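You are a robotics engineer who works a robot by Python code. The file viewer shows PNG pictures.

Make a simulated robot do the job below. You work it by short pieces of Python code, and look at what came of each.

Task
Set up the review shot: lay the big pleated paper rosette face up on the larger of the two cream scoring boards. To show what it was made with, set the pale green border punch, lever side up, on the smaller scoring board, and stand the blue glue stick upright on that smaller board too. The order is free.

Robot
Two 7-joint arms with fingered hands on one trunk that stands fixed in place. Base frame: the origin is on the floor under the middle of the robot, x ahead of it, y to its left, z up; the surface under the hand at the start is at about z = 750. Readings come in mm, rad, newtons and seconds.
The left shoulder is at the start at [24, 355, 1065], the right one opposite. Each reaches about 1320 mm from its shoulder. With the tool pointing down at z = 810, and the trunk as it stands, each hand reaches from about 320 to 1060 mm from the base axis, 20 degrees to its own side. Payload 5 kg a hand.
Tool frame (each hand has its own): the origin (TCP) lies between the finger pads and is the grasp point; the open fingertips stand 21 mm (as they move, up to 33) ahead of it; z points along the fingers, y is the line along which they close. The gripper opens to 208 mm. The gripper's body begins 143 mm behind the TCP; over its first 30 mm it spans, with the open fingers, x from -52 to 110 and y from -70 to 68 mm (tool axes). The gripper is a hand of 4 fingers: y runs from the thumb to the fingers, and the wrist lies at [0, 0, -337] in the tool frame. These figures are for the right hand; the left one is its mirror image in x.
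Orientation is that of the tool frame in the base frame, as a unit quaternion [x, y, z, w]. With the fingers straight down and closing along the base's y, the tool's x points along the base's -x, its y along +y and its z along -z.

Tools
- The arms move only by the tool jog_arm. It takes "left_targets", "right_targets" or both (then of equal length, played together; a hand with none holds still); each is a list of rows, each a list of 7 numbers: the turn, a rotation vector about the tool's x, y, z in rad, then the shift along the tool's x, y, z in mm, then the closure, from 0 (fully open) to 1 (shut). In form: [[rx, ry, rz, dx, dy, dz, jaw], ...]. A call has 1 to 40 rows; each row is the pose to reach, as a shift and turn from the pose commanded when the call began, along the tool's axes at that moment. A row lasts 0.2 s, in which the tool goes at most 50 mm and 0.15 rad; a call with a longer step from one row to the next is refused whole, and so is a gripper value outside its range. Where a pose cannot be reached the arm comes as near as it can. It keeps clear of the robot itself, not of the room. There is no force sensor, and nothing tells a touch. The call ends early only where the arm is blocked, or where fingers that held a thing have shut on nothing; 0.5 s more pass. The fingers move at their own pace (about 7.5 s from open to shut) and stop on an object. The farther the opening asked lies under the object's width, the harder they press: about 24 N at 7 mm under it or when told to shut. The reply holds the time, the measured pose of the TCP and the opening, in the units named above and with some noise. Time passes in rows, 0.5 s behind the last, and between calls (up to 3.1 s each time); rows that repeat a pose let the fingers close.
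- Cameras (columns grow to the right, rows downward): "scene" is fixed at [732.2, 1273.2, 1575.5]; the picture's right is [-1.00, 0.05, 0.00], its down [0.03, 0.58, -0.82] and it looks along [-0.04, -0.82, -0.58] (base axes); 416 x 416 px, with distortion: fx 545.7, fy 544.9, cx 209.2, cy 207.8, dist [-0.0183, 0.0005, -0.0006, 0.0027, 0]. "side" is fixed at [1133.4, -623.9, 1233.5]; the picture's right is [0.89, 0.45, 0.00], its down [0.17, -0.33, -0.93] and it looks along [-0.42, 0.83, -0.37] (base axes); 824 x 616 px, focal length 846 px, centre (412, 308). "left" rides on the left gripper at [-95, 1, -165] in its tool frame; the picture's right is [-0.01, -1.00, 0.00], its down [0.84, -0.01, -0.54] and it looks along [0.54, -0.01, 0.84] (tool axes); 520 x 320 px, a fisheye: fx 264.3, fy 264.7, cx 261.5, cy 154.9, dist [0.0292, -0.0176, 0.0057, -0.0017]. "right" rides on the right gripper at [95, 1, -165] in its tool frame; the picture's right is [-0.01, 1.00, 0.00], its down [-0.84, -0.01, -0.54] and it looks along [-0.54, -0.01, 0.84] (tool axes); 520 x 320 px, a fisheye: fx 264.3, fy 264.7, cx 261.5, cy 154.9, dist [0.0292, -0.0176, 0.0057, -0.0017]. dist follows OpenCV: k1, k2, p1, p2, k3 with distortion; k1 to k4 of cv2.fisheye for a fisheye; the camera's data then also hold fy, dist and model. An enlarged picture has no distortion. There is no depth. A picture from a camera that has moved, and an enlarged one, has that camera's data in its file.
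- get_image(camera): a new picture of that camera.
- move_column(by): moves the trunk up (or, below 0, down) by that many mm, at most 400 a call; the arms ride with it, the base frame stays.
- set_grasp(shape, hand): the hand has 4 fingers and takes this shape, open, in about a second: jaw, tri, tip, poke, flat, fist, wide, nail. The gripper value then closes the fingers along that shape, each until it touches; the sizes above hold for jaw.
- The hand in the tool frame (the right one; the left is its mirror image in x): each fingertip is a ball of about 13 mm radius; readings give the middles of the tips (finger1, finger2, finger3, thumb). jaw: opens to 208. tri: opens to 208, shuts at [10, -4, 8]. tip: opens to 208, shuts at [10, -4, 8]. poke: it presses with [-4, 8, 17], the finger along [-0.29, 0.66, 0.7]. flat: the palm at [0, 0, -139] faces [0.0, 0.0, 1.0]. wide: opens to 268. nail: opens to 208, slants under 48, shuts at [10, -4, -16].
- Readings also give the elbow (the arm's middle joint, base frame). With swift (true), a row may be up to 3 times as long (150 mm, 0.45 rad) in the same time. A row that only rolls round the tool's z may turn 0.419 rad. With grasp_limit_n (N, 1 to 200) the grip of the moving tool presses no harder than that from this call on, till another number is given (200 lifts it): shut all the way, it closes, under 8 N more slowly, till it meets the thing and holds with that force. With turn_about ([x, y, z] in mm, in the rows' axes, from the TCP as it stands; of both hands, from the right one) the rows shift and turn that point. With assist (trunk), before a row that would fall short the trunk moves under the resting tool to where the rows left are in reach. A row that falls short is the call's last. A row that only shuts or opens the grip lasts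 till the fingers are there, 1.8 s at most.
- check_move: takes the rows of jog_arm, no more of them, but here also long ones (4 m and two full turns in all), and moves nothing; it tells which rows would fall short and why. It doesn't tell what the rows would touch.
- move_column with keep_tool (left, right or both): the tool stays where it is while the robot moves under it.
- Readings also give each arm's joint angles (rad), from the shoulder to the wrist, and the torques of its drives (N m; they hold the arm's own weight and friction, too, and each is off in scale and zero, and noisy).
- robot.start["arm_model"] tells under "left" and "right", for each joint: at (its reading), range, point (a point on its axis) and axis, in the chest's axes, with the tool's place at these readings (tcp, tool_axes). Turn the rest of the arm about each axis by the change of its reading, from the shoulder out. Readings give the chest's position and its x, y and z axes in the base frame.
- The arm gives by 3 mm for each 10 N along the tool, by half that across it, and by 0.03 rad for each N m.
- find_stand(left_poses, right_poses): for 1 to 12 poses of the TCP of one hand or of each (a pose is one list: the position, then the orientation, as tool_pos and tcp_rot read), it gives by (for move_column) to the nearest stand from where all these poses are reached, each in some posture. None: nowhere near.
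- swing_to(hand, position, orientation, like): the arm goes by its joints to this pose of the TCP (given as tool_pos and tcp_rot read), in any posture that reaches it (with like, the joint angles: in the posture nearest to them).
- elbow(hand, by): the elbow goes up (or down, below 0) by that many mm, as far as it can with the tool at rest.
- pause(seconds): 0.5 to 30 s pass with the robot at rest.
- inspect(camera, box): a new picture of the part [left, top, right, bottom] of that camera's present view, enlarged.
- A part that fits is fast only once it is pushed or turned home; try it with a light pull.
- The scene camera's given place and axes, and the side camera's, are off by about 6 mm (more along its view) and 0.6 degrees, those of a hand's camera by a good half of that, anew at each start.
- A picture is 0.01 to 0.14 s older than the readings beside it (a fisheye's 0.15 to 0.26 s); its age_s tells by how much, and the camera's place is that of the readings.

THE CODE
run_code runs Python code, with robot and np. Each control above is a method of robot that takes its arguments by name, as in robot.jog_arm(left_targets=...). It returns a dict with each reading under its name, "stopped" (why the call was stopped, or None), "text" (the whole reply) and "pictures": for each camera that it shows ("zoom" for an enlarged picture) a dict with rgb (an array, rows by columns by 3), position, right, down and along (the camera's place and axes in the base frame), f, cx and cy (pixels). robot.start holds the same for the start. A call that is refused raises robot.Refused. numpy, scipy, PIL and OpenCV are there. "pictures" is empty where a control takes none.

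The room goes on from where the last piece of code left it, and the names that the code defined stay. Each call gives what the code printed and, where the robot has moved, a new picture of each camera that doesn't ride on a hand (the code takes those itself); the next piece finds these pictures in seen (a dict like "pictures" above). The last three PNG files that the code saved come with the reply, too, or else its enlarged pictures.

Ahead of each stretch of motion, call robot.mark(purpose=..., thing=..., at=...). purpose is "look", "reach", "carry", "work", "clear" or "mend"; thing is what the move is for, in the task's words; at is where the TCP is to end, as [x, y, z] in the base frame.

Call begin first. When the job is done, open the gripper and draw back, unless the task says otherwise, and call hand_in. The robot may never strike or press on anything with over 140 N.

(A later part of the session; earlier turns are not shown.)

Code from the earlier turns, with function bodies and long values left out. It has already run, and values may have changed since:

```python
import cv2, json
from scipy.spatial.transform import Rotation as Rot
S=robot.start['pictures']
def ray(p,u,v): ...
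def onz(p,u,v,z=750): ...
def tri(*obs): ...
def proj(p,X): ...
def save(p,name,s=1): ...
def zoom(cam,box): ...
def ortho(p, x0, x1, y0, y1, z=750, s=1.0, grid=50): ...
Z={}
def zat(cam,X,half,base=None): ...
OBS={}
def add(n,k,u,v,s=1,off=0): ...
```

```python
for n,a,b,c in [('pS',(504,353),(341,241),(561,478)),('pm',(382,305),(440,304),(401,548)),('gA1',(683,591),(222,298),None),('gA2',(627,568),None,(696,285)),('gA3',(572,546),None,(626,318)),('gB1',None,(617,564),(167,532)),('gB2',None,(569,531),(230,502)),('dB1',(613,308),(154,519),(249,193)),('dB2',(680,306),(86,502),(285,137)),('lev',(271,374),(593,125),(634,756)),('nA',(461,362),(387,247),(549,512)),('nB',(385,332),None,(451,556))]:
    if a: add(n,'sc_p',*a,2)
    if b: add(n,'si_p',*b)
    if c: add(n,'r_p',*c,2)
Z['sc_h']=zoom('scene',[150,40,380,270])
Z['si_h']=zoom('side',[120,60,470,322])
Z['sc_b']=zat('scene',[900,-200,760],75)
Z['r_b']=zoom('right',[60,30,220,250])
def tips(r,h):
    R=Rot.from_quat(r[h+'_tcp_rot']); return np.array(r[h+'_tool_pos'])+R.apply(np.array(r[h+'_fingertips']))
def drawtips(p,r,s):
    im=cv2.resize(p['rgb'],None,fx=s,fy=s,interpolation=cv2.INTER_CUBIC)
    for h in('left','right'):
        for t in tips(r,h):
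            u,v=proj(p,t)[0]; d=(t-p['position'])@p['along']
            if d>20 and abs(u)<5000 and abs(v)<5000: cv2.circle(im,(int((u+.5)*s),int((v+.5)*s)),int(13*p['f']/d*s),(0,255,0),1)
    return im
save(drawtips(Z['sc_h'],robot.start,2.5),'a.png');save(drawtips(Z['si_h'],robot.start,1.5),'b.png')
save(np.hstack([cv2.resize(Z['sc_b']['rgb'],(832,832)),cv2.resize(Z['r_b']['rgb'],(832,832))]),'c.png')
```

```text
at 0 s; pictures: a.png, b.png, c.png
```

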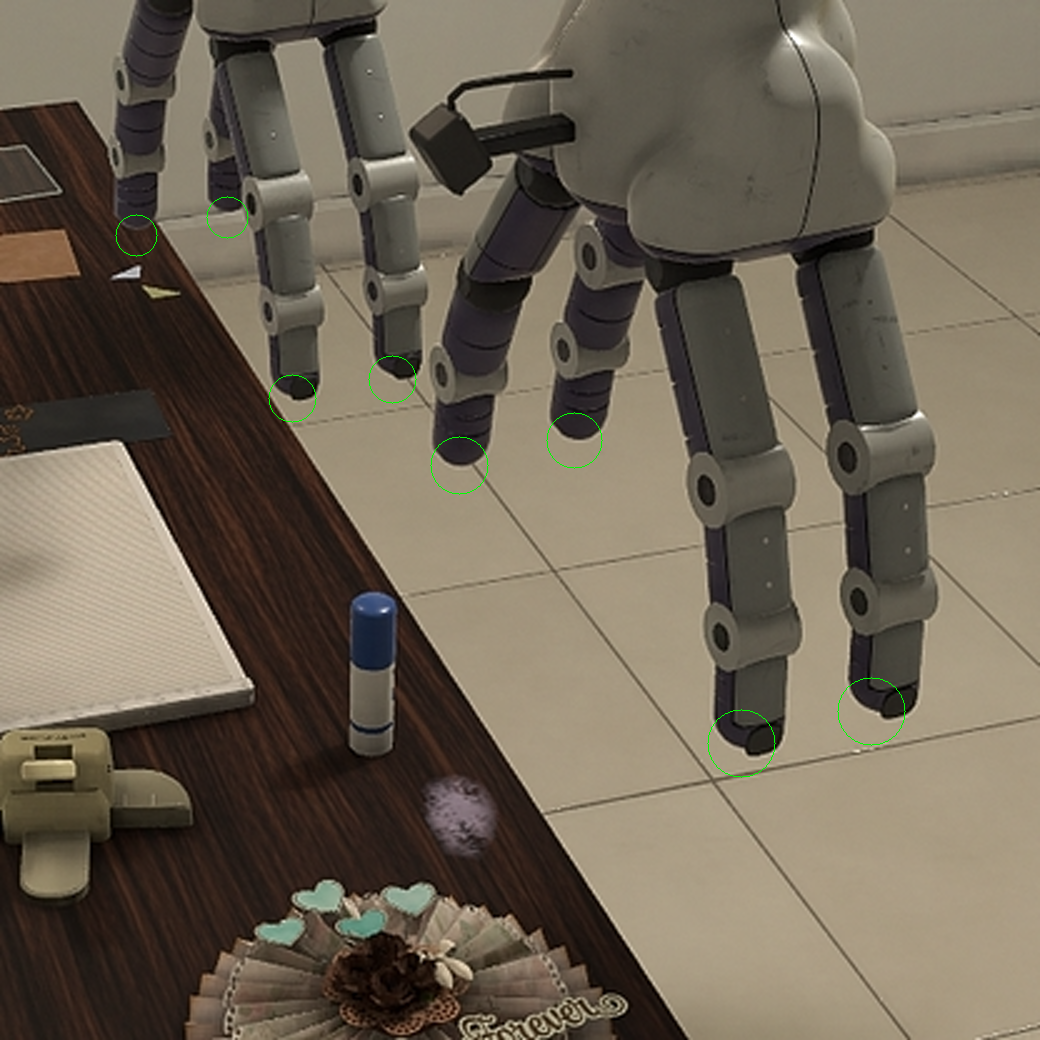

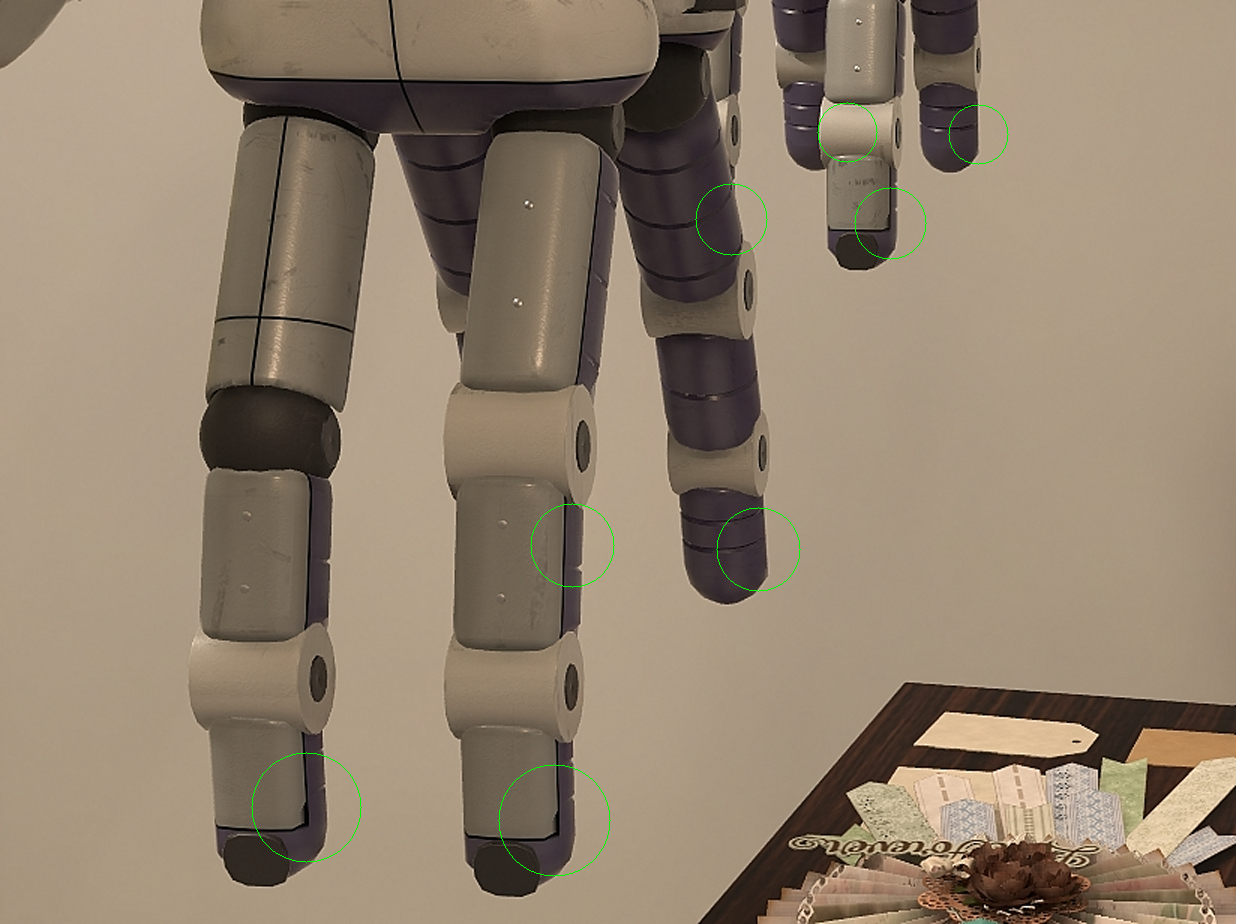

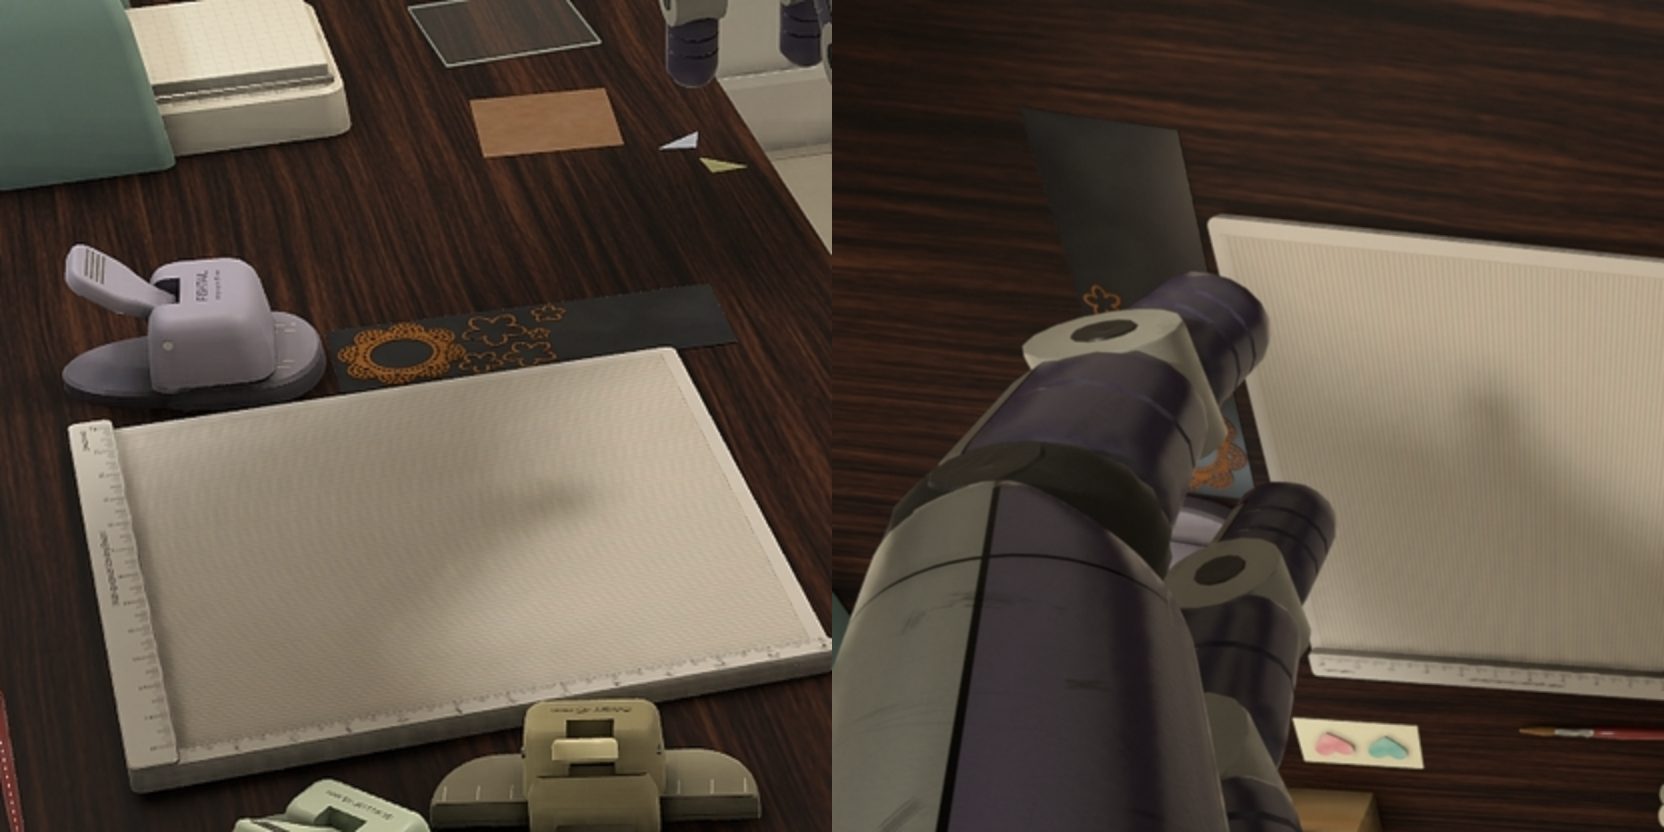

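```python
from scipy.optimize import least_squares
for n,a,c in [('k1',(710,285),(1023,109)),('k2',(738,342),(1178,130)),('B00',(672,347),(1209,217)),('B10',(68,424),(1309,675))]:
    add(n,'sc_b',*a,2); add(n,'r_b',*c,1.6,832)
KNOWN=[]
allt=np.vstack([tips(robot.start,'left'),tips(robot.start,'right')])
def known(k,s,pairs,pts):
    uv=(proj(Z[k],pts)+.5)*s
    for a,b in pairs:
        i=np.argmin(np.linalg.norm(uv-np.array(a),axis=1)); KNOWN.append((k,pts[i],b[0]/s-.5,b[1]/s-.5))
known('sc_h',2.5,[((136,235),(137,209)),((227,217),(228,191)),((293,398),(295,376)),((392,379),(398,355)),((460,465),(461,437)),((574,440),(579,412)),((741,743),(749,721)),((871,711),(883,683))],allt)
known('si_h',1.5,[((306,807),(271,832)),((554,820),(519,841)),((758,549),(725,562)),((890,223),(862,234)),((978,134),(949,143)),((848,132),(815,141))],allt)
CAMS=['sc','si','l','r']
def corr(p,c):
    # c: rotation (cam axes) and shift (cam axes)
    R=np.stack([p['right'],p['down'],p['along']],1); u,_,vt=np.linalg.svd(R); R=u@vt
    R2=R@Rot.from_rotvec(c[:3]).as_matrix()
    q=dict(p); q['position']=np.array(p['position'])+R@c[3:]; q['right'],q['down'],q['along']=R2.T
    return q
FLAT=['t1','t2','t3','t4','t5','t6','tc','k1','k2']
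def BA():
    names=list(OBS)
    X0=np.array([tri(*[(Z[k],u,v) for k,u,v in OBS[n]])[0] for n in names])
    def res(x):
        C=x[:24].reshape(4,6); zt=x[24]; X=x[25:].reshape(-1,3); r=[]
        for i in range(4):
            f=1 if i<2 else 0.55
            r+=list(C[i,:3]/(np.radians(0.45)*f))+list(C[i,3:]/(np.array([5,5,8])*f))
        r.append((zt-750)/5)
        P={k:corr(Z[k],C[CAMS.index(k.split('_')[0])]) for k in Z}
        def e(k,X,u,v,sig):
            p=P[k]; d=X-p['position']; z=d@p['along']
            return [((d@p['right'])-(u-p['cx'])/p['f']*z)/sig,((d@p['down'])-(v-p['cy'])/p['f']*z)/sig]
        for n,Xn in zip(names,X):
            for k,u,v in OBS[n]: r+=e(k,Xn,u,v,0.6)
            if n in FLAT: r.append((Xn[2]-zt-0.4)/0.5)
        for k,Xn,u,v in KNOWN: r+=e(k,Xn,u,v,2.0)
        return np.array(r)
    s=least_squares(res,np.r_[np.zeros(24),750,X0.ravel()],x_scale=np.r_[np.tile([.01]*3+[5]*3,4),np.ones(1+X0.size)],loss='soft_l1',f_scale=2)
    return s.x[:24].reshape(4,6),s.x[24],dict(zip(names,s.x[25:].reshape(-1,3))),s
C,ZT,PT,s=BA()
np.set_printoptions(suppress=True,precision=2,linewidth=150)
print(np.degrees(C[:,:3]),C[:,3:],ZT,np.sqrt(np.mean(s.fun**2)),np.abs(s.fun).max())
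for n in PT: print(n,PT[n].round(1))
print(s.fun[-28:])
def cc(cam,p): return corr(p,C[{'scene':0,'side':1,'left':2,'right':3,'sc':0,'si':1,'l':2,'r':3}[cam]])
def cz(k): return cc(k.split('_')[0],Z[k])
```

```text
[[-0.55 -0.08  0.38]
 [ 0.06  0.36  0.32]
 [ 0.15 -0.1  -0.01]
 [ 0.11  0.04 -0.22]] [[-0.78 -0.46  7.12]
 [ 2.71 -3.12  2.71]
 [-2.12 -1.27 -4.24]
 [-0.88 -0.11  2.21]] 751.2694528976891 0.3412780396680938 1.230013614024702
t1 [532.  635.8 751.7]
t2 [633.2 663.  751.6]
t3 [452.5 647.4 751.7]
t4 [462.2 596.1 751.7]
t5 [553.1 668.9 751.6]
t6 [471.1 564.3 751.8]
tc [410.4 683.3 751.5]
rib1 [610.4 648.6 751.7]
rib2 [640.8 548.8 755.3]
rib3 [661.9 545.3 755.8]
gtop [618.3 120.  848.2]
dt1 [729.1 181.2 763.7]
dt2 [744.1 181.1 763.5]
pS [880.3 244.3 801.1]
pm [907.7 225.1 800.8]
gA1 [843.2 280.3 762.9]
gA2 [855.6 272.1 763.1]
gA3 [867.9 263.7 762.9]
gB1 [953.4 202.9 763. ]
gB2 [941.1 211.8 762.8]
dB1 [863.9 178.7 763.1]
dB2 [848.9 179.1 763.3]
lev [923.7 277.7 823. ]
nA [889.4 246.7 800.7]
nB [906.4 235.  800.8]
k1 [ 738.6 -329.7  751.7]
k2 [ 723.5 -257.9  751.7]
B00 [ 760.2 -239.4  759.5]
B10 [1085.  -163.9  765.4]
[-0.03  0.2   0.09 -0.04 -0.05 -0.75 -0.73 -0.37  0.74  0.44  0.22  0.3   0.28 -0.58 -0.18  0.28  0.11 -0.48  0.24 -0.12  0.4   0.18 -0.36  0.1
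  0.11  0.16  0.71  0.31]
at 0 s; pictures: none, as the robot has not moved
```

```python
Z['sc_r']=zat('scene',[620,385,775],56)
Z['si_r']=zat('side',[615,385,775],82)
Z['l_r']=zoom('left',[225,0,385,100])
save(Z['sc_r'],'a.png',2.5);save(Z['si_r'],'b.png',1.5);save(Z['l_r'],'c.png',2)
```

```text
at 0 s; pictures: a.png, b.png, c.png
```

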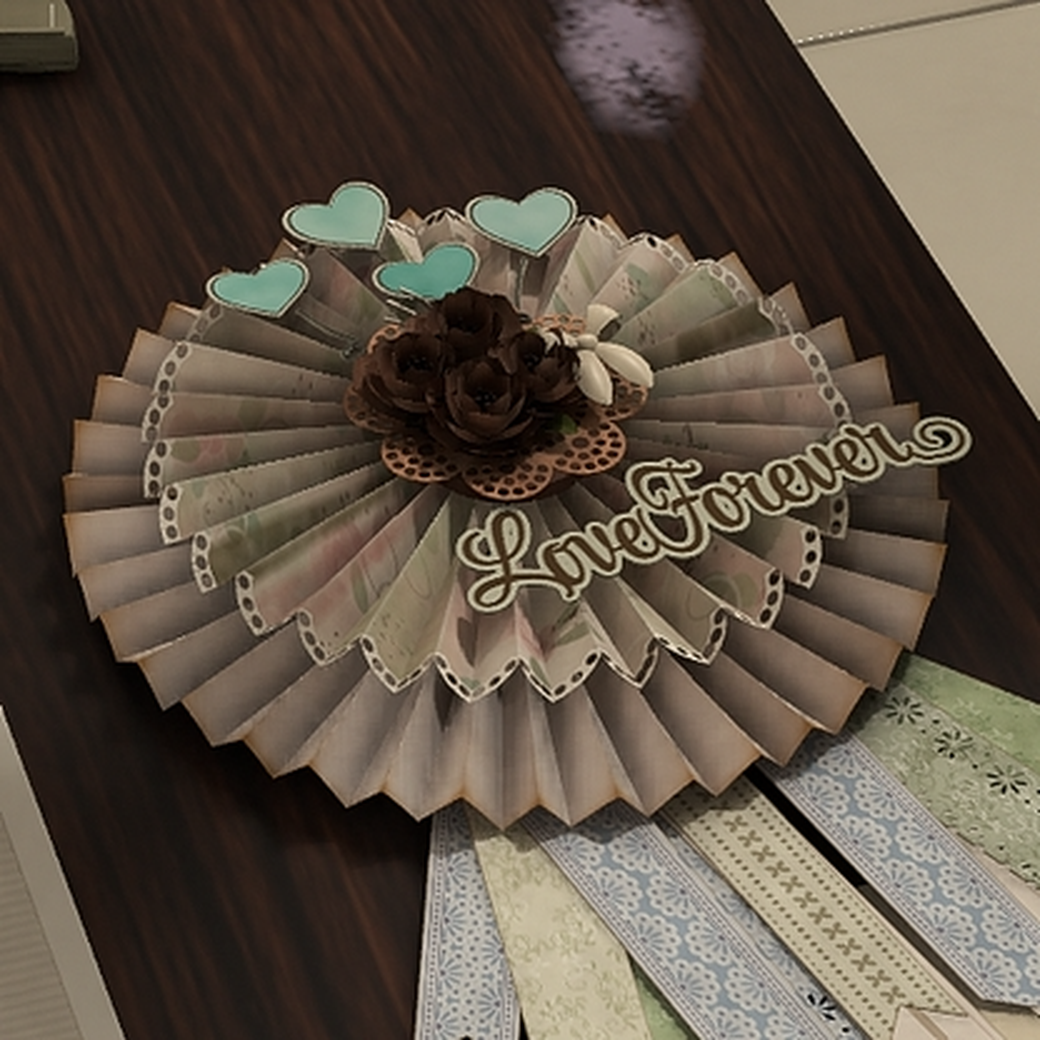

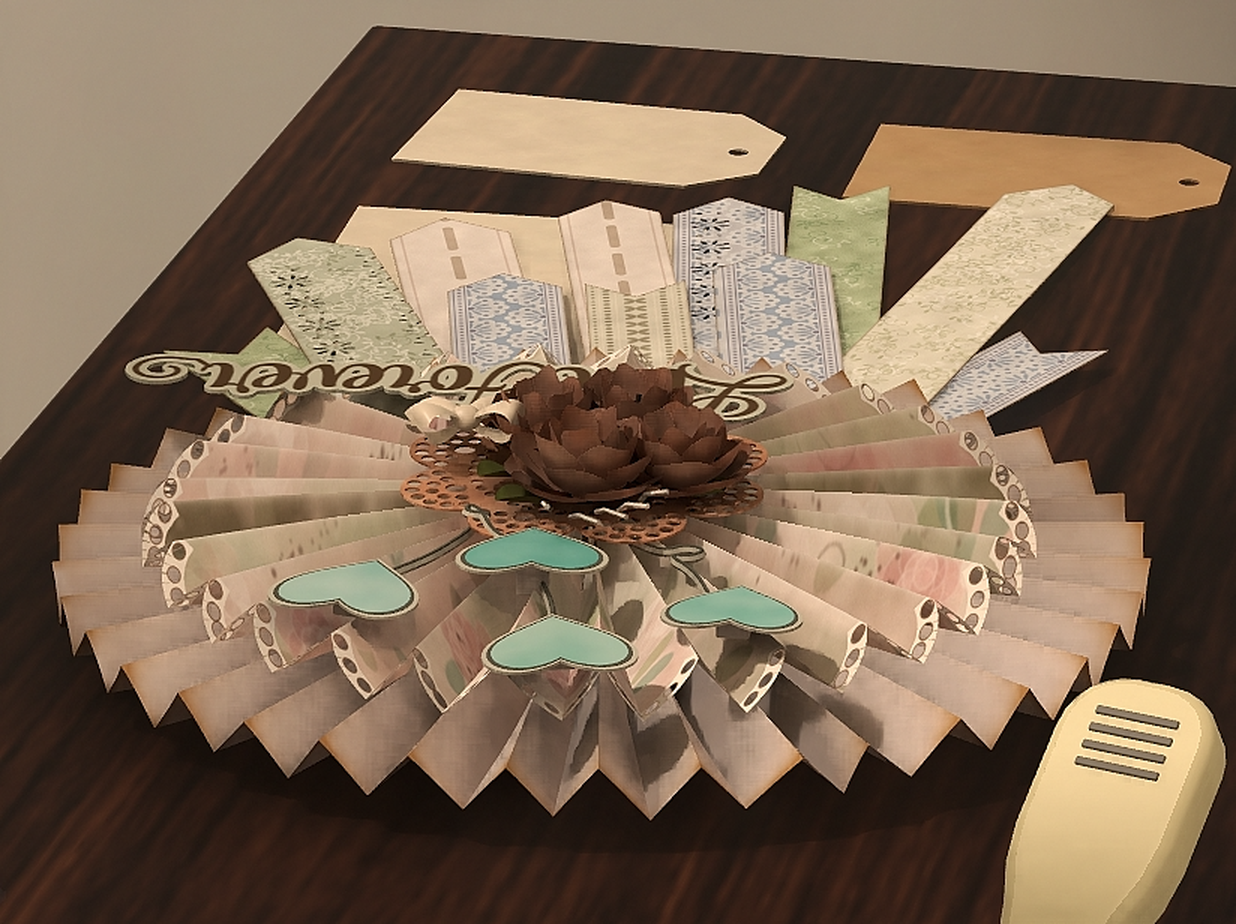

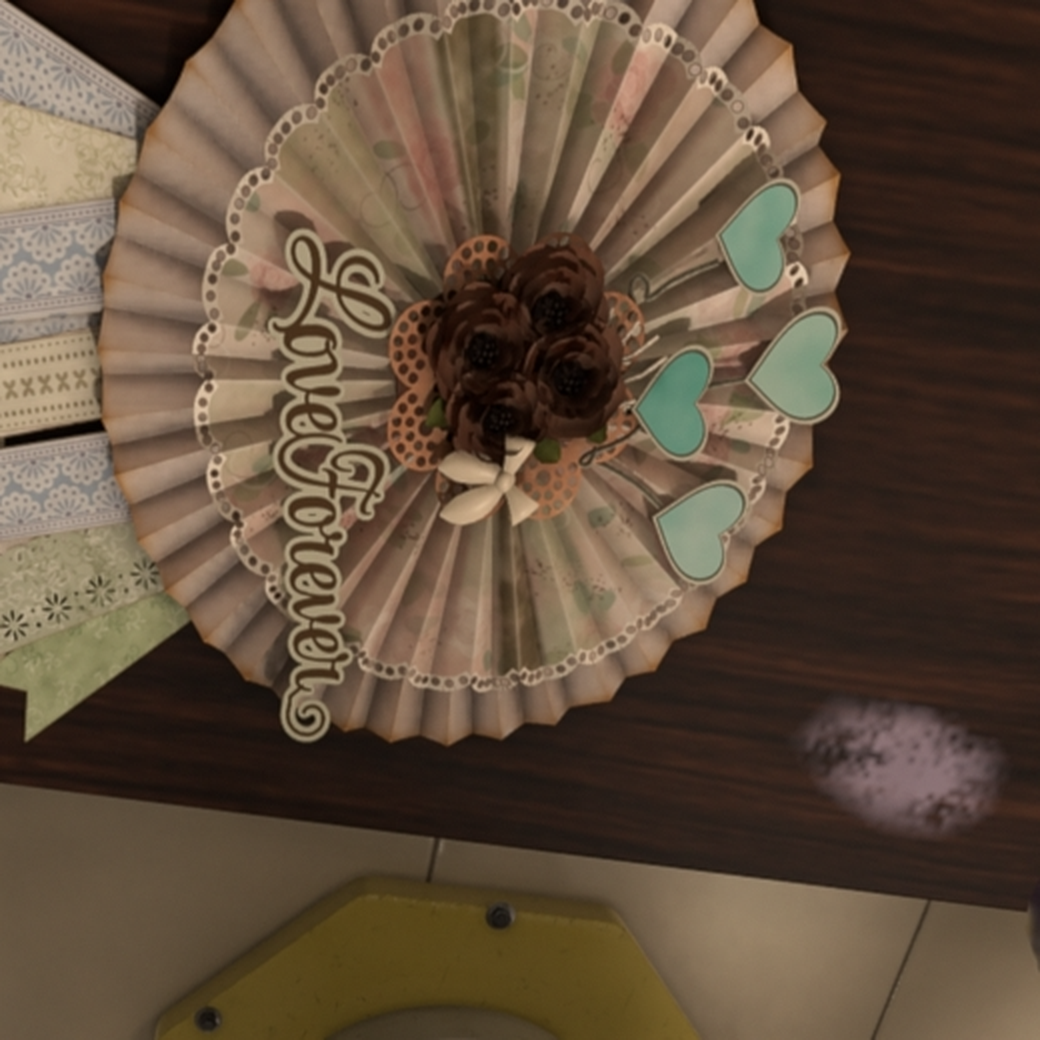

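```python
def T(*o): return tri(*[(cz(k),(u+.5)/s-.5,(v+.5)/s-.5) for k,s,(u,v) in o])
for n,a,b,c in [('heart1 tip',(272,319),(741,586),(716,235)),('heart2 tip',(374,250),(553,614),(746,381)),('heart3 tip',(535,259),(378,560),(652,516)),('curl',(940,437),(160,367),(308,717)),('knot',(587,342),(466,415),(504,481)),('fl1',(484,398),None,(483,353)),('fl2',(417,361),None,(553,313)),('fl3',(473,325),None,(570,378)),('L',(487,613),None,(292,231))]:
    o=[('sc_r',2.5,a),('l_r',2,c)]+([('si_r',1.5,b)] if b else [])
    print(n,T(*o))
def circ(obs):
    rs=[ray(cz(k),(u+.5)/s-.5,(v+.5)/s-.5) for k,s,pts in obs for u,v in pts]
    def f(x): return [np.linalg.norm((o+d*(x[2]-o[2])/d[2])[:2]-x[:2])-x[3] for o,d in rs]
    q=least_squares(f,[620,390,770,100]); return q.x,np.abs(q.fun).max()
print('ridge',circ([('sc_r',2.5,[(170,302),(138,329),(98,375),(76,420),(63,475),(64,514),(386,793),(462,797),(541,805),(617,797),(695,780),(760,755),(865,686),(948,545),(948,500),(918,403),(885,355),(842,316),(793,283)]),('si_r',1.5,[(167,428),(111,463),(81,490),(59,524),(52,561),(1148,558),(1143,521),(1124,493),(1088,460),(1041,427),(599,769),(506,768),(411,758),(320,741),(690,778)])]))
print('valley',circ([('sc_r',2.5,[(274,778),(347,807),(421,822),(502,831),(571,827),(648,818),(717,795),(783,768),(836,735)]),('si_r',1.5,[(156,728),(215,751),(289,778),(367,795),(463,809),(554,816),(650,820),(745,809),(839,794),(912,776),(992,750)])]))
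print('ridge2',circ([('sc_r',2.5,[(365,635),(440,653),(518,657),(597,649),(658,637),(724,606),(777,566),(304,608),(243,570),(199,531)]),('si_r',1.5,[(178,541),(215,580),(416,648),(866,622),(934,598),(981,563),(1007,537),(1005,466),(972,432),(203,440)])]))
```

```text
heart1 tip (array([677.9, 334.8, 784.7]), [1.4, 0.7, 0.8])
heart2 tip (array([652. , 309.6, 784.2]), [0.7, 0.6, 0.2])
heart3 tip (array([613.1, 316.4, 784.9]), [0.7, 0.3, 0.6])
curl (array([525.6, 386. , 783.8]), [0.1, 0.3, 0.3])
knot (array([606.4, 362.2, 796.4]), [0.2, 0.2, 0.2])
fl1 (array([632.1, 381.3, 797.1]), [0.5, 0.5])
fl2 (array([646.6, 368.6, 798.3]), [0.6, 0.6])
fl3 (array([633.8, 358.1, 800. ]), [0.7, 0.7])
L (array([637.8, 438. , 783. ]), [0.9, 0.9])
ridge (array([626.67, 378.43, 767.94, 104.67]), np.float64(3.85488896495238))
valley (array([626.93, 378.99, 758.05, 102.56]), np.float64(1.6684515567319522))
ridge2 (array([628.17, 370.97, 781.17,  79.89]), np.float64(1.072679556319116))
at 0 s; pictures: none, as the robot has not moved
```

```python
Z['sc_s']=zat('scene',[835,520,760],70)
Z['si_s']=zat('side',[835,520,760],90)
Z['sc_R']=zat('scene',[590,470,760],85)
save(ortho(cz('sc_s'),680,1000,360,690,z=759.5,s=3,grid=20),'a.png')
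save(Z['si_s'],'b.png',1.5)
save(ortho(cz('sc_R'),440,760,260,690,z=754,s=2.5,grid=20),'c.png')
```

```text
at 0 s; pictures: a.png, b.png, c.png
```

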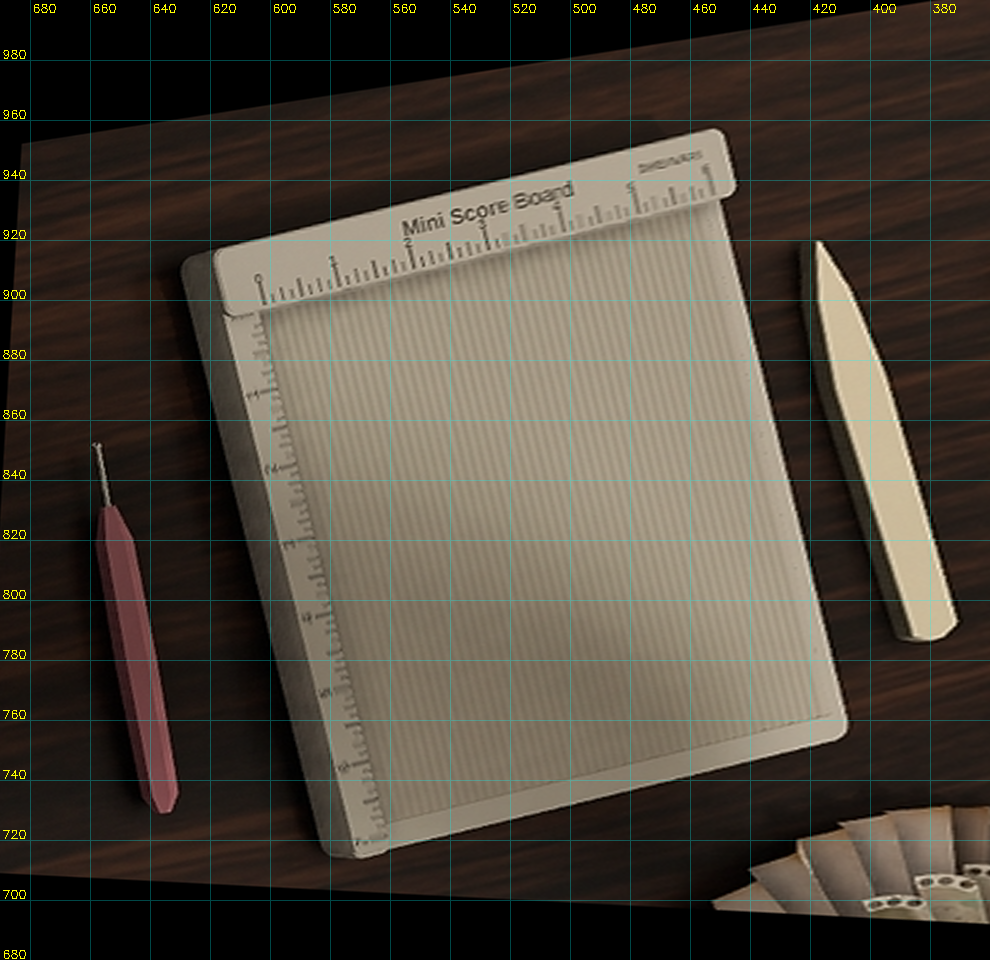

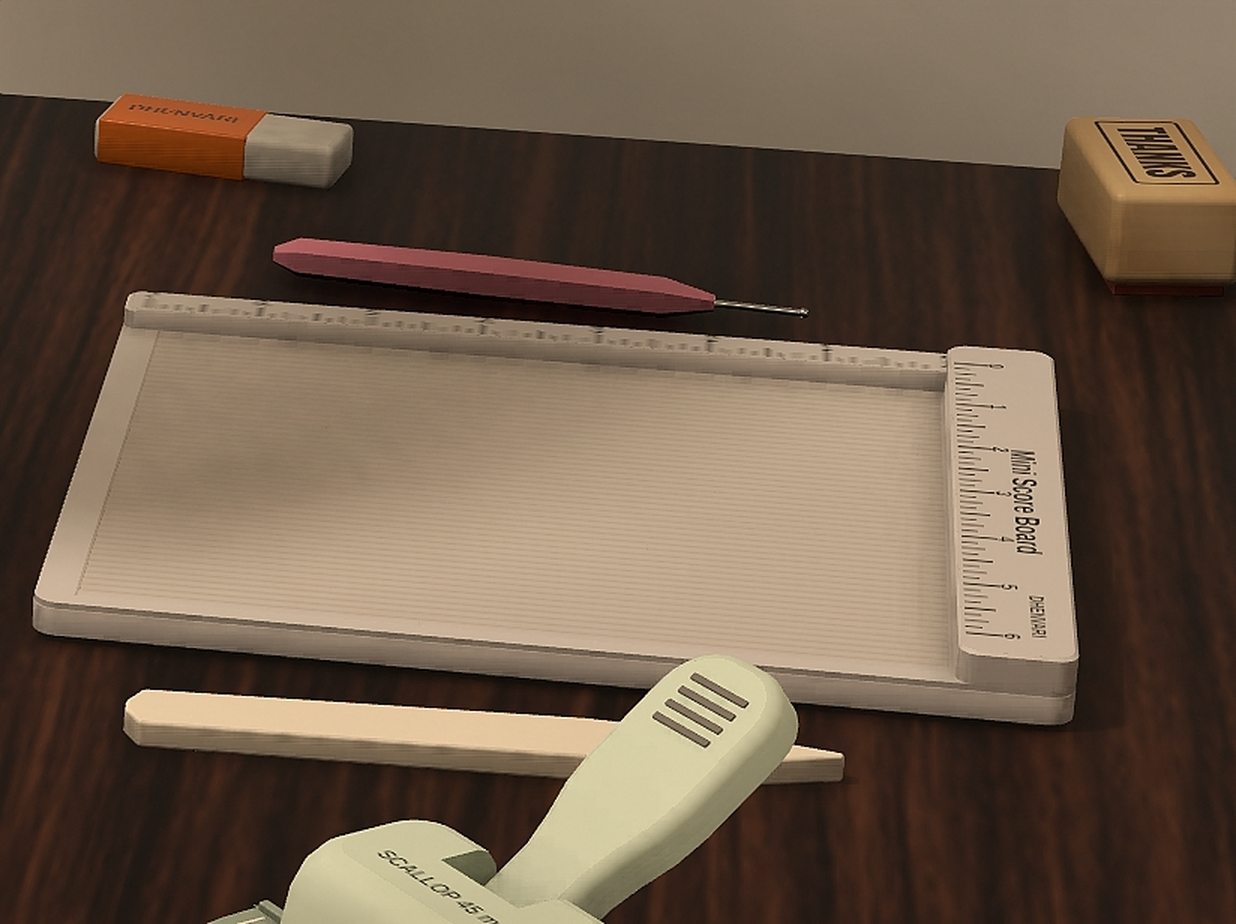

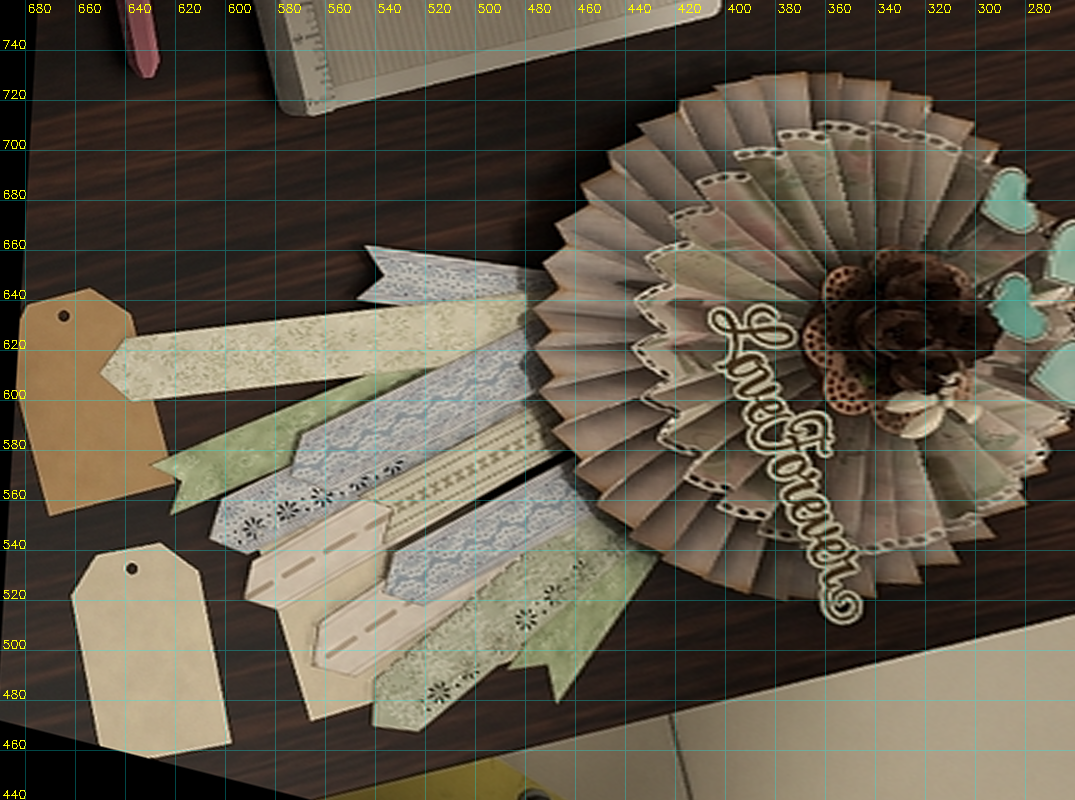

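```python
def unit(v): v=np.array(v,float); return v/np.linalg.norm(v)
PO=(PT['gA1']+PT['gB1'])/2; PO[2]=0
pa=unit((PT['gB1']-PT['gA1'])*[1,1,0]); pb=np.array([-pa[1],pa[0],0]); PR=np.stack([pa,pb,[0,0,1]],1)
print(PO,np.degrees(np.arctan2(pa[1],pa[0])))
def R_(k,s,uv): return ray(cz(k),(uv[0]+.5)/s-.5,(uv[1]+.5)/s-.5)
def OZ(k,s,uv,z): o,d=R_(k,s,uv); return o+d*(z-o[2])/d[2]
def symtri(a,b):
    A=np.zeros((3,3));B=np.zeros(3);L=[]
    for (o,d),m in ((R_(*a),-1),(R_(*b),1)):
        o=(PR.T@(o-PO))*[m,1,1]; d=(PR.T@d)*[m,1,1]; M=np.eye(3)-np.outer(d,d);A+=M;B+=M@o;L.append((o,M))
    x=np.linalg.solve(A,B); return x,np.linalg.norm(L[0][1]@(x-L[0][0]))
for n,a,b in [('pin',(516,453),(531,367)),('botback',(519,546),(535,462)),('rail end',(680,615),(661,556))]:
    print(n,symtri(('sc_p',2,a),('si_p',1,b)))
loc=lambda X:PR.T@(X-PO)
for n in ['pS','pm','nA','nB','lev']: print(n,loc(PT[n]))
for n,k,s_,uv,z in [('bot front','si_p',1,(385,490),765.5),('bot front side','si_p',1,(435,494),765.5),('bot front L','si_p',1,(245,395),765.5),('top front','si_p',1,(415,318),801),('top side','si_p',1,(480,327),801),('top back','si_p',1,(500,288),801),('top side sc','sc_p',2,(535,370),801),('top back sc','sc_p',2,(470,400),801),('tail end','sc_p',2,(200,722),751.3),('base front','si_p',1,(300,530),751.3),('base end','sc_p',2,(684,666),751.3),('base end2','sc_p',2,(162,443),751.3),('lever tip','r_p',2,(665,815),828)]:
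    print(n,loc(OZ(k,s_,uv,z)))
# small board
for n,uv,z in [('open corner',(30,598),759.5),('fence near',(125,327),759.5),('inner corner',(943,392),759.5),('fence right',(955,680),759.5),('foot',(30,632),751.3)]:
    print(n,OZ('si_s',1.5,uv,z))
# big board
for n,k,s_,uv,z in [('B01 inner','si_g',1,(396,484),759.5),('B00','sc_b',2,(673,346),759.5),('B10 inner','sc_b',2,(114,428),759.5),('B11 inner top','sc_b',2,(178,748),765.5)]:
    print(n,OZ(k,s_,uv,z))
# glue
for k,s_,l,r_ in [('si_g',1,(222,100),(321,100)),('si_g',1,(231,240),(327,240)),('sc_g',2,(527,310),(609,310))]:
    o,d1=R_(k,s_,l);o,d2=R_(k,s_,r_);print('dia',np.linalg.norm(d1-d2)*np.linalg.norm(np.array([618,120,810])-o))
print(T(('sc_g',2,(564,510)),('si_g',1,(285,356))))
```

```text
[898.28 241.6    0.  ] -35.076781647902784
pin (array([ 29.87,   6.16, 788.79]), np.float64(0.15583362301253745))
botback (array([ 30.21,   9.18, 765.8 ]), np.float64(0.05695832261837184))
rail end (array([ 72.05,   7.65, 764.43]), np.float64(0.648096059165471))
pS [-16.27  -8.15 801.07]
pm [ 17.24  -8.12 800.8 ]
nA [-10.23  -0.89 800.74]
nB [ 10.42  -0.75 800.8 ]
lev [  0.05  44.14 823.  ]
bot front [ 24.24 -25.06 765.5 ]
bot front side [ 30.52 -17.09 765.5 ]
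bot front L [-23.41 -25.81 765.5 ]
top front [ 19.77 -16.68 801.  ]
top side [ 29.35  -7.57 801.  ]
top back [ 17.34   7.2  801.  ]
top side sc [-25.8   -6.95 801.  ]
top back sc [-20.66   8.46 801.  ]
tail end [  2.27  77.12 751.3 ]
base front [  9.33 -34.62 751.3 ]
base end [-73.42   9.2  751.3 ]
base end2 [ 73.44   9.38 751.3 ]
lever tip [  1.1   56.91 828.  ]
open corner [753.23 409.33 759.5 ]
fence near [716.29 565.03 759.5 ]
inner corner [894.59 606.89 759.5 ]
fence right [932.77 452.04 759.5 ]
foot [753.02 410.66 751.3 ]
B01 inner [685.19  66.69 759.5 ]
B00 [ 760.18 -241.2   759.5 ]
B10 inner [1061.9  -168.18  759.5 ]
B11 inner top [987.4  139.15 765.5 ]
dia 25.082240489488253
dia 24.275228406741427
dia 24.93148269560249
(array([618.1, 119.6, 752.6]), [0.1, 0.1])
at 0 s; pictures: none, as the robot has not moved
```

```python
BO=np.array([760.2,-240.5]); bu=unit([0.9725,0.233]); bv=np.array([-bu[1],bu[0]])
print((np.array([1061.9,-168.2])-BO)@bu,(np.array([685.2,66.7])-BO)@bv,(np.array([987.4,139.2])-BO)@bu,(np.array([987.4,139.2])-BO)@bv)
RC=np.array([627,378.6])
RIB=np.array([[661.9,545.3],[640.8,548.8],[625,640],[610.4,649.5],[600,637],[574,630],[554,622],[545,606],[521,592],[494,566],[470,541],[467,523],[479,468]])-RC
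for ang in list(range(-70,-39,5))+list(range(20,51,5)):
    c,s_=np.cos(np.radians(ang)),np.sin(np.radians(ang)); Q=RIB@np.array([[c,s_],[-s_,c]])
    U=np.r_[Q@bu,-105,105];V=np.r_[Q@bv,-105,105]
    print(ang,'u',U.min().round(),U.max().round(),np.ptp(U).round(),'v',V.min().round(),V.max().round(),np.ptp(V).round())
def RY(yaw):
    c,s_=np.cos(np.radians(yaw)),np.sin(np.radians(yaw))
    return Rot.from_matrix(np.array([[-s_,c,0],[c,s_,0],[0,0,-1.]]).T)
CMD={'left':(np.array(robot.start['left_tool_pos']),RY(110.1)),'right':(np.array(robot.start['right_tool_pos']),RY(110.0))}
print(CMD['left'][1].as_quat())
def rows_for(h,W):
    p0,R0=CMD[h]; out=[]
    for w in W:
        out.append([float(t) for t in np.r_[(R0.inv()*RY(w[3])).as_rotvec(),R0.inv().apply(np.array(w[:3])-p0),w[4]]])
    return out
print(robot.check_move(left_targets=rows_for('left',[[913,263,900,145,.5],[913,263,795,145,.5],[913,263,880,145,.5],[832,511,880,193,.5],[832,511,803,193,.5]]))['text'])
print(robot.check_move(right_targets=rows_for('right',[[650,200,950,170,0],[627,378,880,230,0],[627,378,765,230,0],[627,378,900,230,0],[842,-107,900,175,0],[842,-107,775,175,0]]))['text'])
```

```text
310.24213085119277 316.2198456069263 309.4150995625639 316.31349348816696
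-70 u -105.0 267.0 372.0 v -105.0 175.0 280.0
-65 u -105.0 262.0 367.0 v -105.0 186.0 291.0
-60 u -105.0 255.0 360.0 v -105.0 197.0 302.0
-55 u -105.0 246.0 351.0 v -105.0 206.0 311.0
-50 u -105.0 235.0 340.0 v -105.0 213.0 318.0
-45 u -105.0 222.0 327.0 v -105.0 219.0 324.0
-40 u -105.0 209.0 314.0 v -105.0 223.0 328.0
20 u -175.0 105.0 280.0 v -105.0 267.0 372.0
25 u -186.0 105.0 291.0 v -105.0 262.0 367.0
30 u -197.0 105.0 302.0 v -105.0 255.0 360.0
35 u -206.0 105.0 311.0 v -105.0 246.0 351.0
40 u -213.0 105.0 318.0 v -105.0 235.0 340.0
45 u -219.0 105.0 324.0 v -105.0 222.0 327.0
50 u -223.0 105.0 328.0 v -105.0 209.0 314.0
[-0.17  0.98  0.    0.  ]
left hand would fall short: row 1, 2, 3, 4 (row 1: joint 1, 2 at its end (1 is at the shoulder); short by 125.0 mm and 0.175 rad; another posture of the arm reaches the last pose; with assist the robot looks for a place from which the rows are in reach)
left fingertips at the last pose, as now bent (base frame): [[712.0, 513.0, 795.0], [725.0, 456.0, 795.0], [953.0, 509.0, 795.0], [940.0, 565.0, 795.0]]
right hand would fall short: row 2, 3, 4, 5 (row 2: the arm would meet the robot's body; short by 134.0 mm and 0.716 rad; another posture of the arm reaches the last pose; with assist the robot looks for a place from which the rows are in reach)
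right fingertips at the last pose, as now bent (base frame): [[724.0, -126.0, 765.0], [729.0, -68.0, 765.0], [960.0, -88.0, 765.0], [956.0, -146.0, 766.0]]
at 0 s; pictures: scene, side
```

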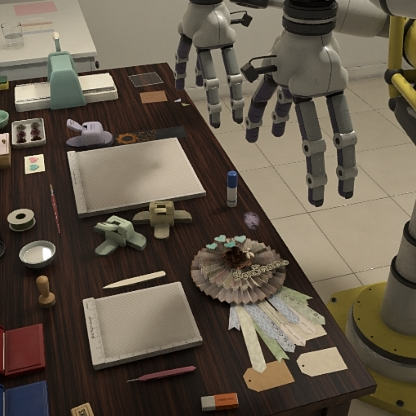

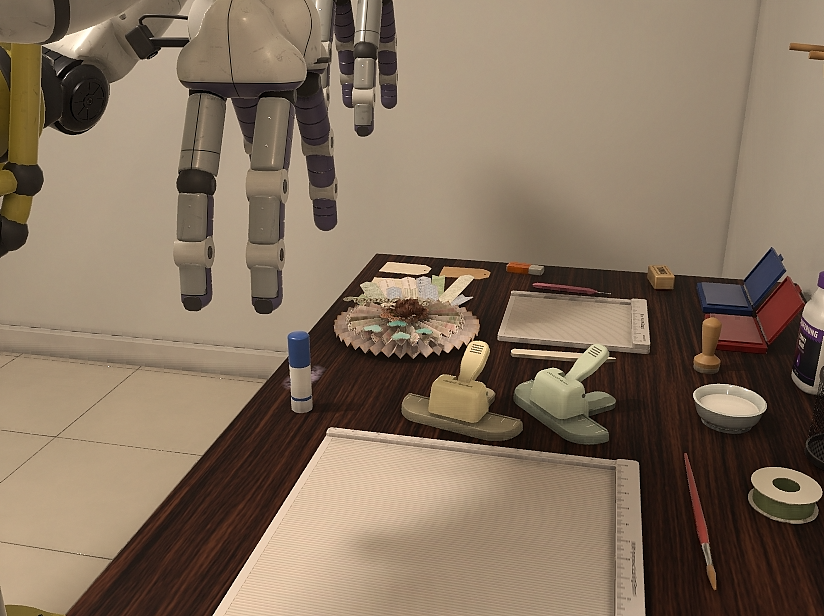

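```python
AM=robot.start['arm_model']; CH=np.array(robot.start['chest position']); CR=np.array(robot.start['chest axes']).T
def fk(h,q):
    m=AM[h]; R=np.eye(3); t=np.zeros(3); pts=[]
    for i in range(7):
        p=np.array(m['point'][i]); pts.append(R@p+t)
        Ri=Rot.from_rotvec(unit(m['axis'][i])*(q[i]-m['at'][i])).as_matrix()
        t=t+R@(p-Ri@p); R=R@Ri
    return CH+CR@(R@np.array(m['tcp'])+t), Rot.from_matrix(CR@R@np.array(m['tool_axes']).T), CH+np.array(pts)@CR.T
def ik(h,pos,R,q0,elz=None):
    lo,hi=np.array(AM[h]['range']).T
    def f(q):
        p,Rr,pts=fk(h,q); r=np.r_[p-pos,300*(R.inv()*Rr).as_rotvec(),0.05*(q-q0)]
        return r if elz is None else np.r_[r,0.05*(pts[3][2]-elz)]
    s=least_squares(f,np.clip(q0,lo+.01,hi-.01),bounds=(lo,hi)); return s.x,np.linalg.norm(s.fun[:6])
qL=np.array(robot.start['left_joint angles']); print(fk('left',qL)[0],fk('left',qL)[2][3])
rng=np.random.default_rng(0); lo,hi=np.array(AM['left']['range']).T
for name,pos,yaw in [('ros hover',[627,378,900],50),('ros place',[842,-107,775],5),('punch',[913,263,795],145),('punch pl',[832,511,803],193),('glue',[590,113,815],103)]:
    sols=[]
    for i in range(14):
        q,e=ik('left',np.array(pos),RY(yaw),rng.uniform(lo,hi),elz=1200)
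        if e<1 and not any(np.abs(q-s_).max()<0.4 for s_ in sols): sols.append(q); print(name,q,fk('left',q)[2][3])
    if name=='ros hover':
        for q in sols:
            print(q);print(np.array([fk('left',qL+(q-qL)*t)[0] for t in np.linspace(0,1,7)]).round().tolist())
```

```text
[ 531.88  413.28 1061.38] [ 153.4   693.17 1424.49]
ros hover [ 2.02  0.93 -1.78  1.91  1.86 -1.63  1.83] [ 327.99  741.09 1200.01]
ros hover [-1.12  2.21  1.37  1.91  1.86 -1.63  1.83] [ 327.99  741.09 1200.01]
ros hover [ 2.02  0.93 -1.78  1.91 -1.28  1.63 -1.31] [ 328.03  741.06 1199.98]
[ 2.02  0.93 -1.78  1.91  1.86 -1.63  1.83]
[[532.0, 413.0, 1061.0], [598.0, 392.0, 1185.0], [689.0, 523.0, 1335.0], [790.0, 676.0, 1293.0], [875.0, 618.0, 1103.0], [817.0, 433.0, 940.0], [627.0, 378.0, 900.0]]
[-1.12  2.21  1.37  1.91  1.86 -1.63  1.83]
[[532.0, 413.0, 1061.0], [582.0, 177.0, 1113.0], [683.0, 75.0, 1243.0], [822.0, 126.0, 1294.0], [901.0, 243.0, 1186.0], [828.0, 333.0, 1003.0], [627.0, 378.0, 900.0]]
[ 2.02  0.93 -1.78  1.91 -1.28  1.63 -1.31]
[[532.0, 413.0, 1061.0], [503.0, 577.0, 1066.0], [484.0, 643.0, 1000.0], [510.0, 607.0, 921.0], [557.0, 510.0, 878.0], [596.0, 414.0, 874.0], [627.0, 378.0, 900.0]]
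ros place [ 1.92 -0.27 -2.34  0.73  2.45 -1.32  0.84] [ 487.85  192.17 1199.96]
ros place [ 1.92 -0.27 -2.34  0.73 -0.69  1.32 -2.3 ] [ 487.79  192.03 1199.99]
punch [ 1.9   0.31 -2.11  0.99 -1.07  1.39 -0.06] [ 499.19  479.4  1199.99]
punch [ 2.04 -0.4   2.52  0.99  0.77  1.27 -0.86] [ 464.56  175.29 1248.27]
punch pl [ 1.98  0.75 -2.1   1.29  1.92 -1.42 -2.48] [ 394.49  677.62 1200.  ]
punch pl [-1.15  2.4   1.02  1.29 -1.21  1.41  0.66] [ 394.47  676.17 1203.47]
punch pl [ 1.89 -0.39  1.95  1.29  1.22  1.42 -0.59] [ 488.24  193.37 1200.01]
punch pl [ 1.98  0.75 -2.1   1.29 -1.22  1.42  0.67] [ 394.53  677.59 1199.99]
glue [ 1.89  0.5  -1.75  1.92 -1.33  1.45  0.04] [ 467.47  566.18 1200.  ]
at 0 s; pictures: none, as the robot has not moved
```

```python
def swing_eval(q0,q1):
    P=[fk('left',q0+(q1-q0)*t) for t in np.linspace(0,1,31)]; X=np.array([p[0] for p in P]); a,b=X[0],X[-1]
    t=np.clip((X-a)@(b-a)/((b-a)@(b-a)),0,1); dev=np.linalg.norm(X-a-t[:,None]*(b-a),axis=1).max()
    return round(dev),round(X[:,2].min()),round(max(np.degrees(np.arccos(-p[1].as_matrix()[2,2])) for p in P))
for name,pos,yaw in [('ros',[627,378,900],50),('ros',[627,378,960],50),('ros',[627,378,900],230),('ros+',[620,440,930],60),('ros++',[610,470,950],60),('punch',[913,263,920],145)]:
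    for elz in (950,1050,1150,1250,1350):
        q,e=ik('left',np.array(pos),RY(yaw),np.array([2,.8,-1.8,1.9,-1.3,1.6,np.radians(yaw-125)]),elz=elz)
        print(name,pos,yaw,elz,q,round(e,1),swing_eval(qL,q))
```

```text
ros [627, 378, 900] 50 950 [ 1.45  0.87 -1.03  1.91 -1.51  2.01 -1.24] 0.4 (266, 867, 18)
ros [627, 378, 900] 50 1050 [ 1.49  0.88 -1.09  1.91 -1.49  1.97 -1.24] 0.0 (264, 868, 19)
ros [627, 378, 900] 50 1150 [ 1.84  0.94 -1.54  1.91 -1.35  1.74 -1.28] 0.0 (254, 872, 25)
ros [627, 378, 900] 50 1250 [ 2.19  0.9  -2.    1.91 -1.2   1.52 -1.35] 0.0 (241, 873, 33)
ros [627, 378, 900] 50 1350 [ 2.48  0.76 -2.4   1.91 -1.02  1.29 -1.46] 0.0 (217, 869, 42)
ros [627, 378, 960] 50 950 [ 1.62  0.87 -1.13  1.86 -1.41  2.01 -1.24] 0.6 (255, 910, 22)
ros [627, 378, 960] 50 1050 [ 1.62  0.87 -1.13  1.86 -1.41  2.01 -1.24] 0.2 (255, 910, 22)
code15:5: RuntimeWarning: invalid value encountered in arccos
  return round(dev),round(X[:,2].min()),round(max(np.degrees(np.arccos(-p[1].as_matrix()[2,2])) for p in P))
ros [627, 378, 960] 50 1150 [ 1.82  0.91 -1.4   1.86 -1.32  1.87 -1.27] 0.0 (250, 912, 25)
ros [627, 378, 960] 50 1250 [ 2.18  0.89 -1.87  1.86 -1.17  1.64 -1.35] 0.0 (239, 912, 32)
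ros [627, 378, 960] 50 1350 [ 2.49  0.78 -2.29  1.86 -1.    1.42 -1.47] 0.0 (219, 913, 41)
ros [627, 378, 900] 230 950 [ 1.45  0.87 -1.03  1.91 -1.51  2.01  1.9 ] 0.4 (266, 867, 18)
ros [627, 378, 900] 230 1050 [ 1.49  0.88 -1.09  1.91 -1.49  1.97  1.9 ] 0.0 (264, 868, 19)
ros [627, 378, 900] 230 1150 [ 1.84  0.94 -1.54  1.91 -1.35  1.74  1.86] 0.0 (254, 872, 25)
ros [627, 378, 900] 230 1250 [ 2.19  0.9  -2.    1.91 -1.2   1.52  1.79] 0.0 (240, 873, 33)
ros [627, 378, 900] 230 1350 [ 2.48  0.76 -2.4   1.91 -1.02  1.29  1.68] 0.0 (217, 869, 42)
ros+ [620, 440, 930] 60 950 [ 1.52  0.97 -1.07  1.89 -1.46  2.01 -1.17] 0.5 (259, 896, 18)
ros+ [620, 440, 930] 60 1050 [ 1.53  0.97 -1.07  1.89 -1.46  2.01 -1.17] 0.1 (259, 896, 18)
ros+ [620, 440, 930] 60 1150 [ 1.87  1.03 -1.52  1.89 -1.33  1.8  -1.2 ] 0.0 (255, 894, 23)
ros+ [620, 440, 930] 60 1250 [ 2.27  0.98 -2.04  1.89 -1.19  1.58 -1.28] 0.0 (243, 889, 31)
ros+ [620, 440, 930] 60 1350 [ 2.57  0.83 -2.47  1.89 -1.01  1.35 -1.39] 0.0 (220, 883, 40)
ros++ [610, 470, 950] 60 950 [ 1.59  1.03 -1.11  1.88 -1.42  2.01 -1.21] 0.6 (246, 914, 17)
ros++ [610, 470, 950] 60 1050 [ 1.59  1.03 -1.11  1.88 -1.42  2.01 -1.21] 0.1 (246, 914, 17)
ros++ [610, 470, 950] 60 1150 [ 1.89  1.07 -1.5   1.88 -1.32  1.85 -1.25] 0.0 (245, 910, 22)
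ros++ [610, 470, 950] 60 1250 [ 2.33  1.02 -2.06  1.88 -1.18  1.62 -1.32] 0.0 (235, 901, 30)
ros++ [610, 470, 950] 60 1350 [ 2.63  0.87 -2.5   1.88 -1.    1.39 -1.44] 0.0 (210, 893, 40)
punch [913, 263, 920] 145 950 [ 1.55  0.26 -0.96  0.9  -2.    2.01 -0.07] 0.5 (431, 780, 31)
punch [913, 263, 920] 145 1050 [ 1.56  0.26 -0.97  0.9  -2.    2.01 -0.08] 0.1 (431, 780, 31)
punch [913, 263, 920] 145 1150 [ 1.75  0.33 -1.45  0.9  -1.55  1.8  -0.03] 0.0 (386, 778, 38)
punch [913, 263, 920] 145 1250 [ 2.    0.28 -2.07  0.9  -1.03  1.55 -0.1 ] 0.0 (336, 760, 51)
punch [913, 263, 920] 145 1350 [ 2.16  0.14 -2.57  0.9  -0.56  1.38 -0.26] 0.1 (298, 729, 63)
at 0 s; pictures: none, as the robot has not moved
```

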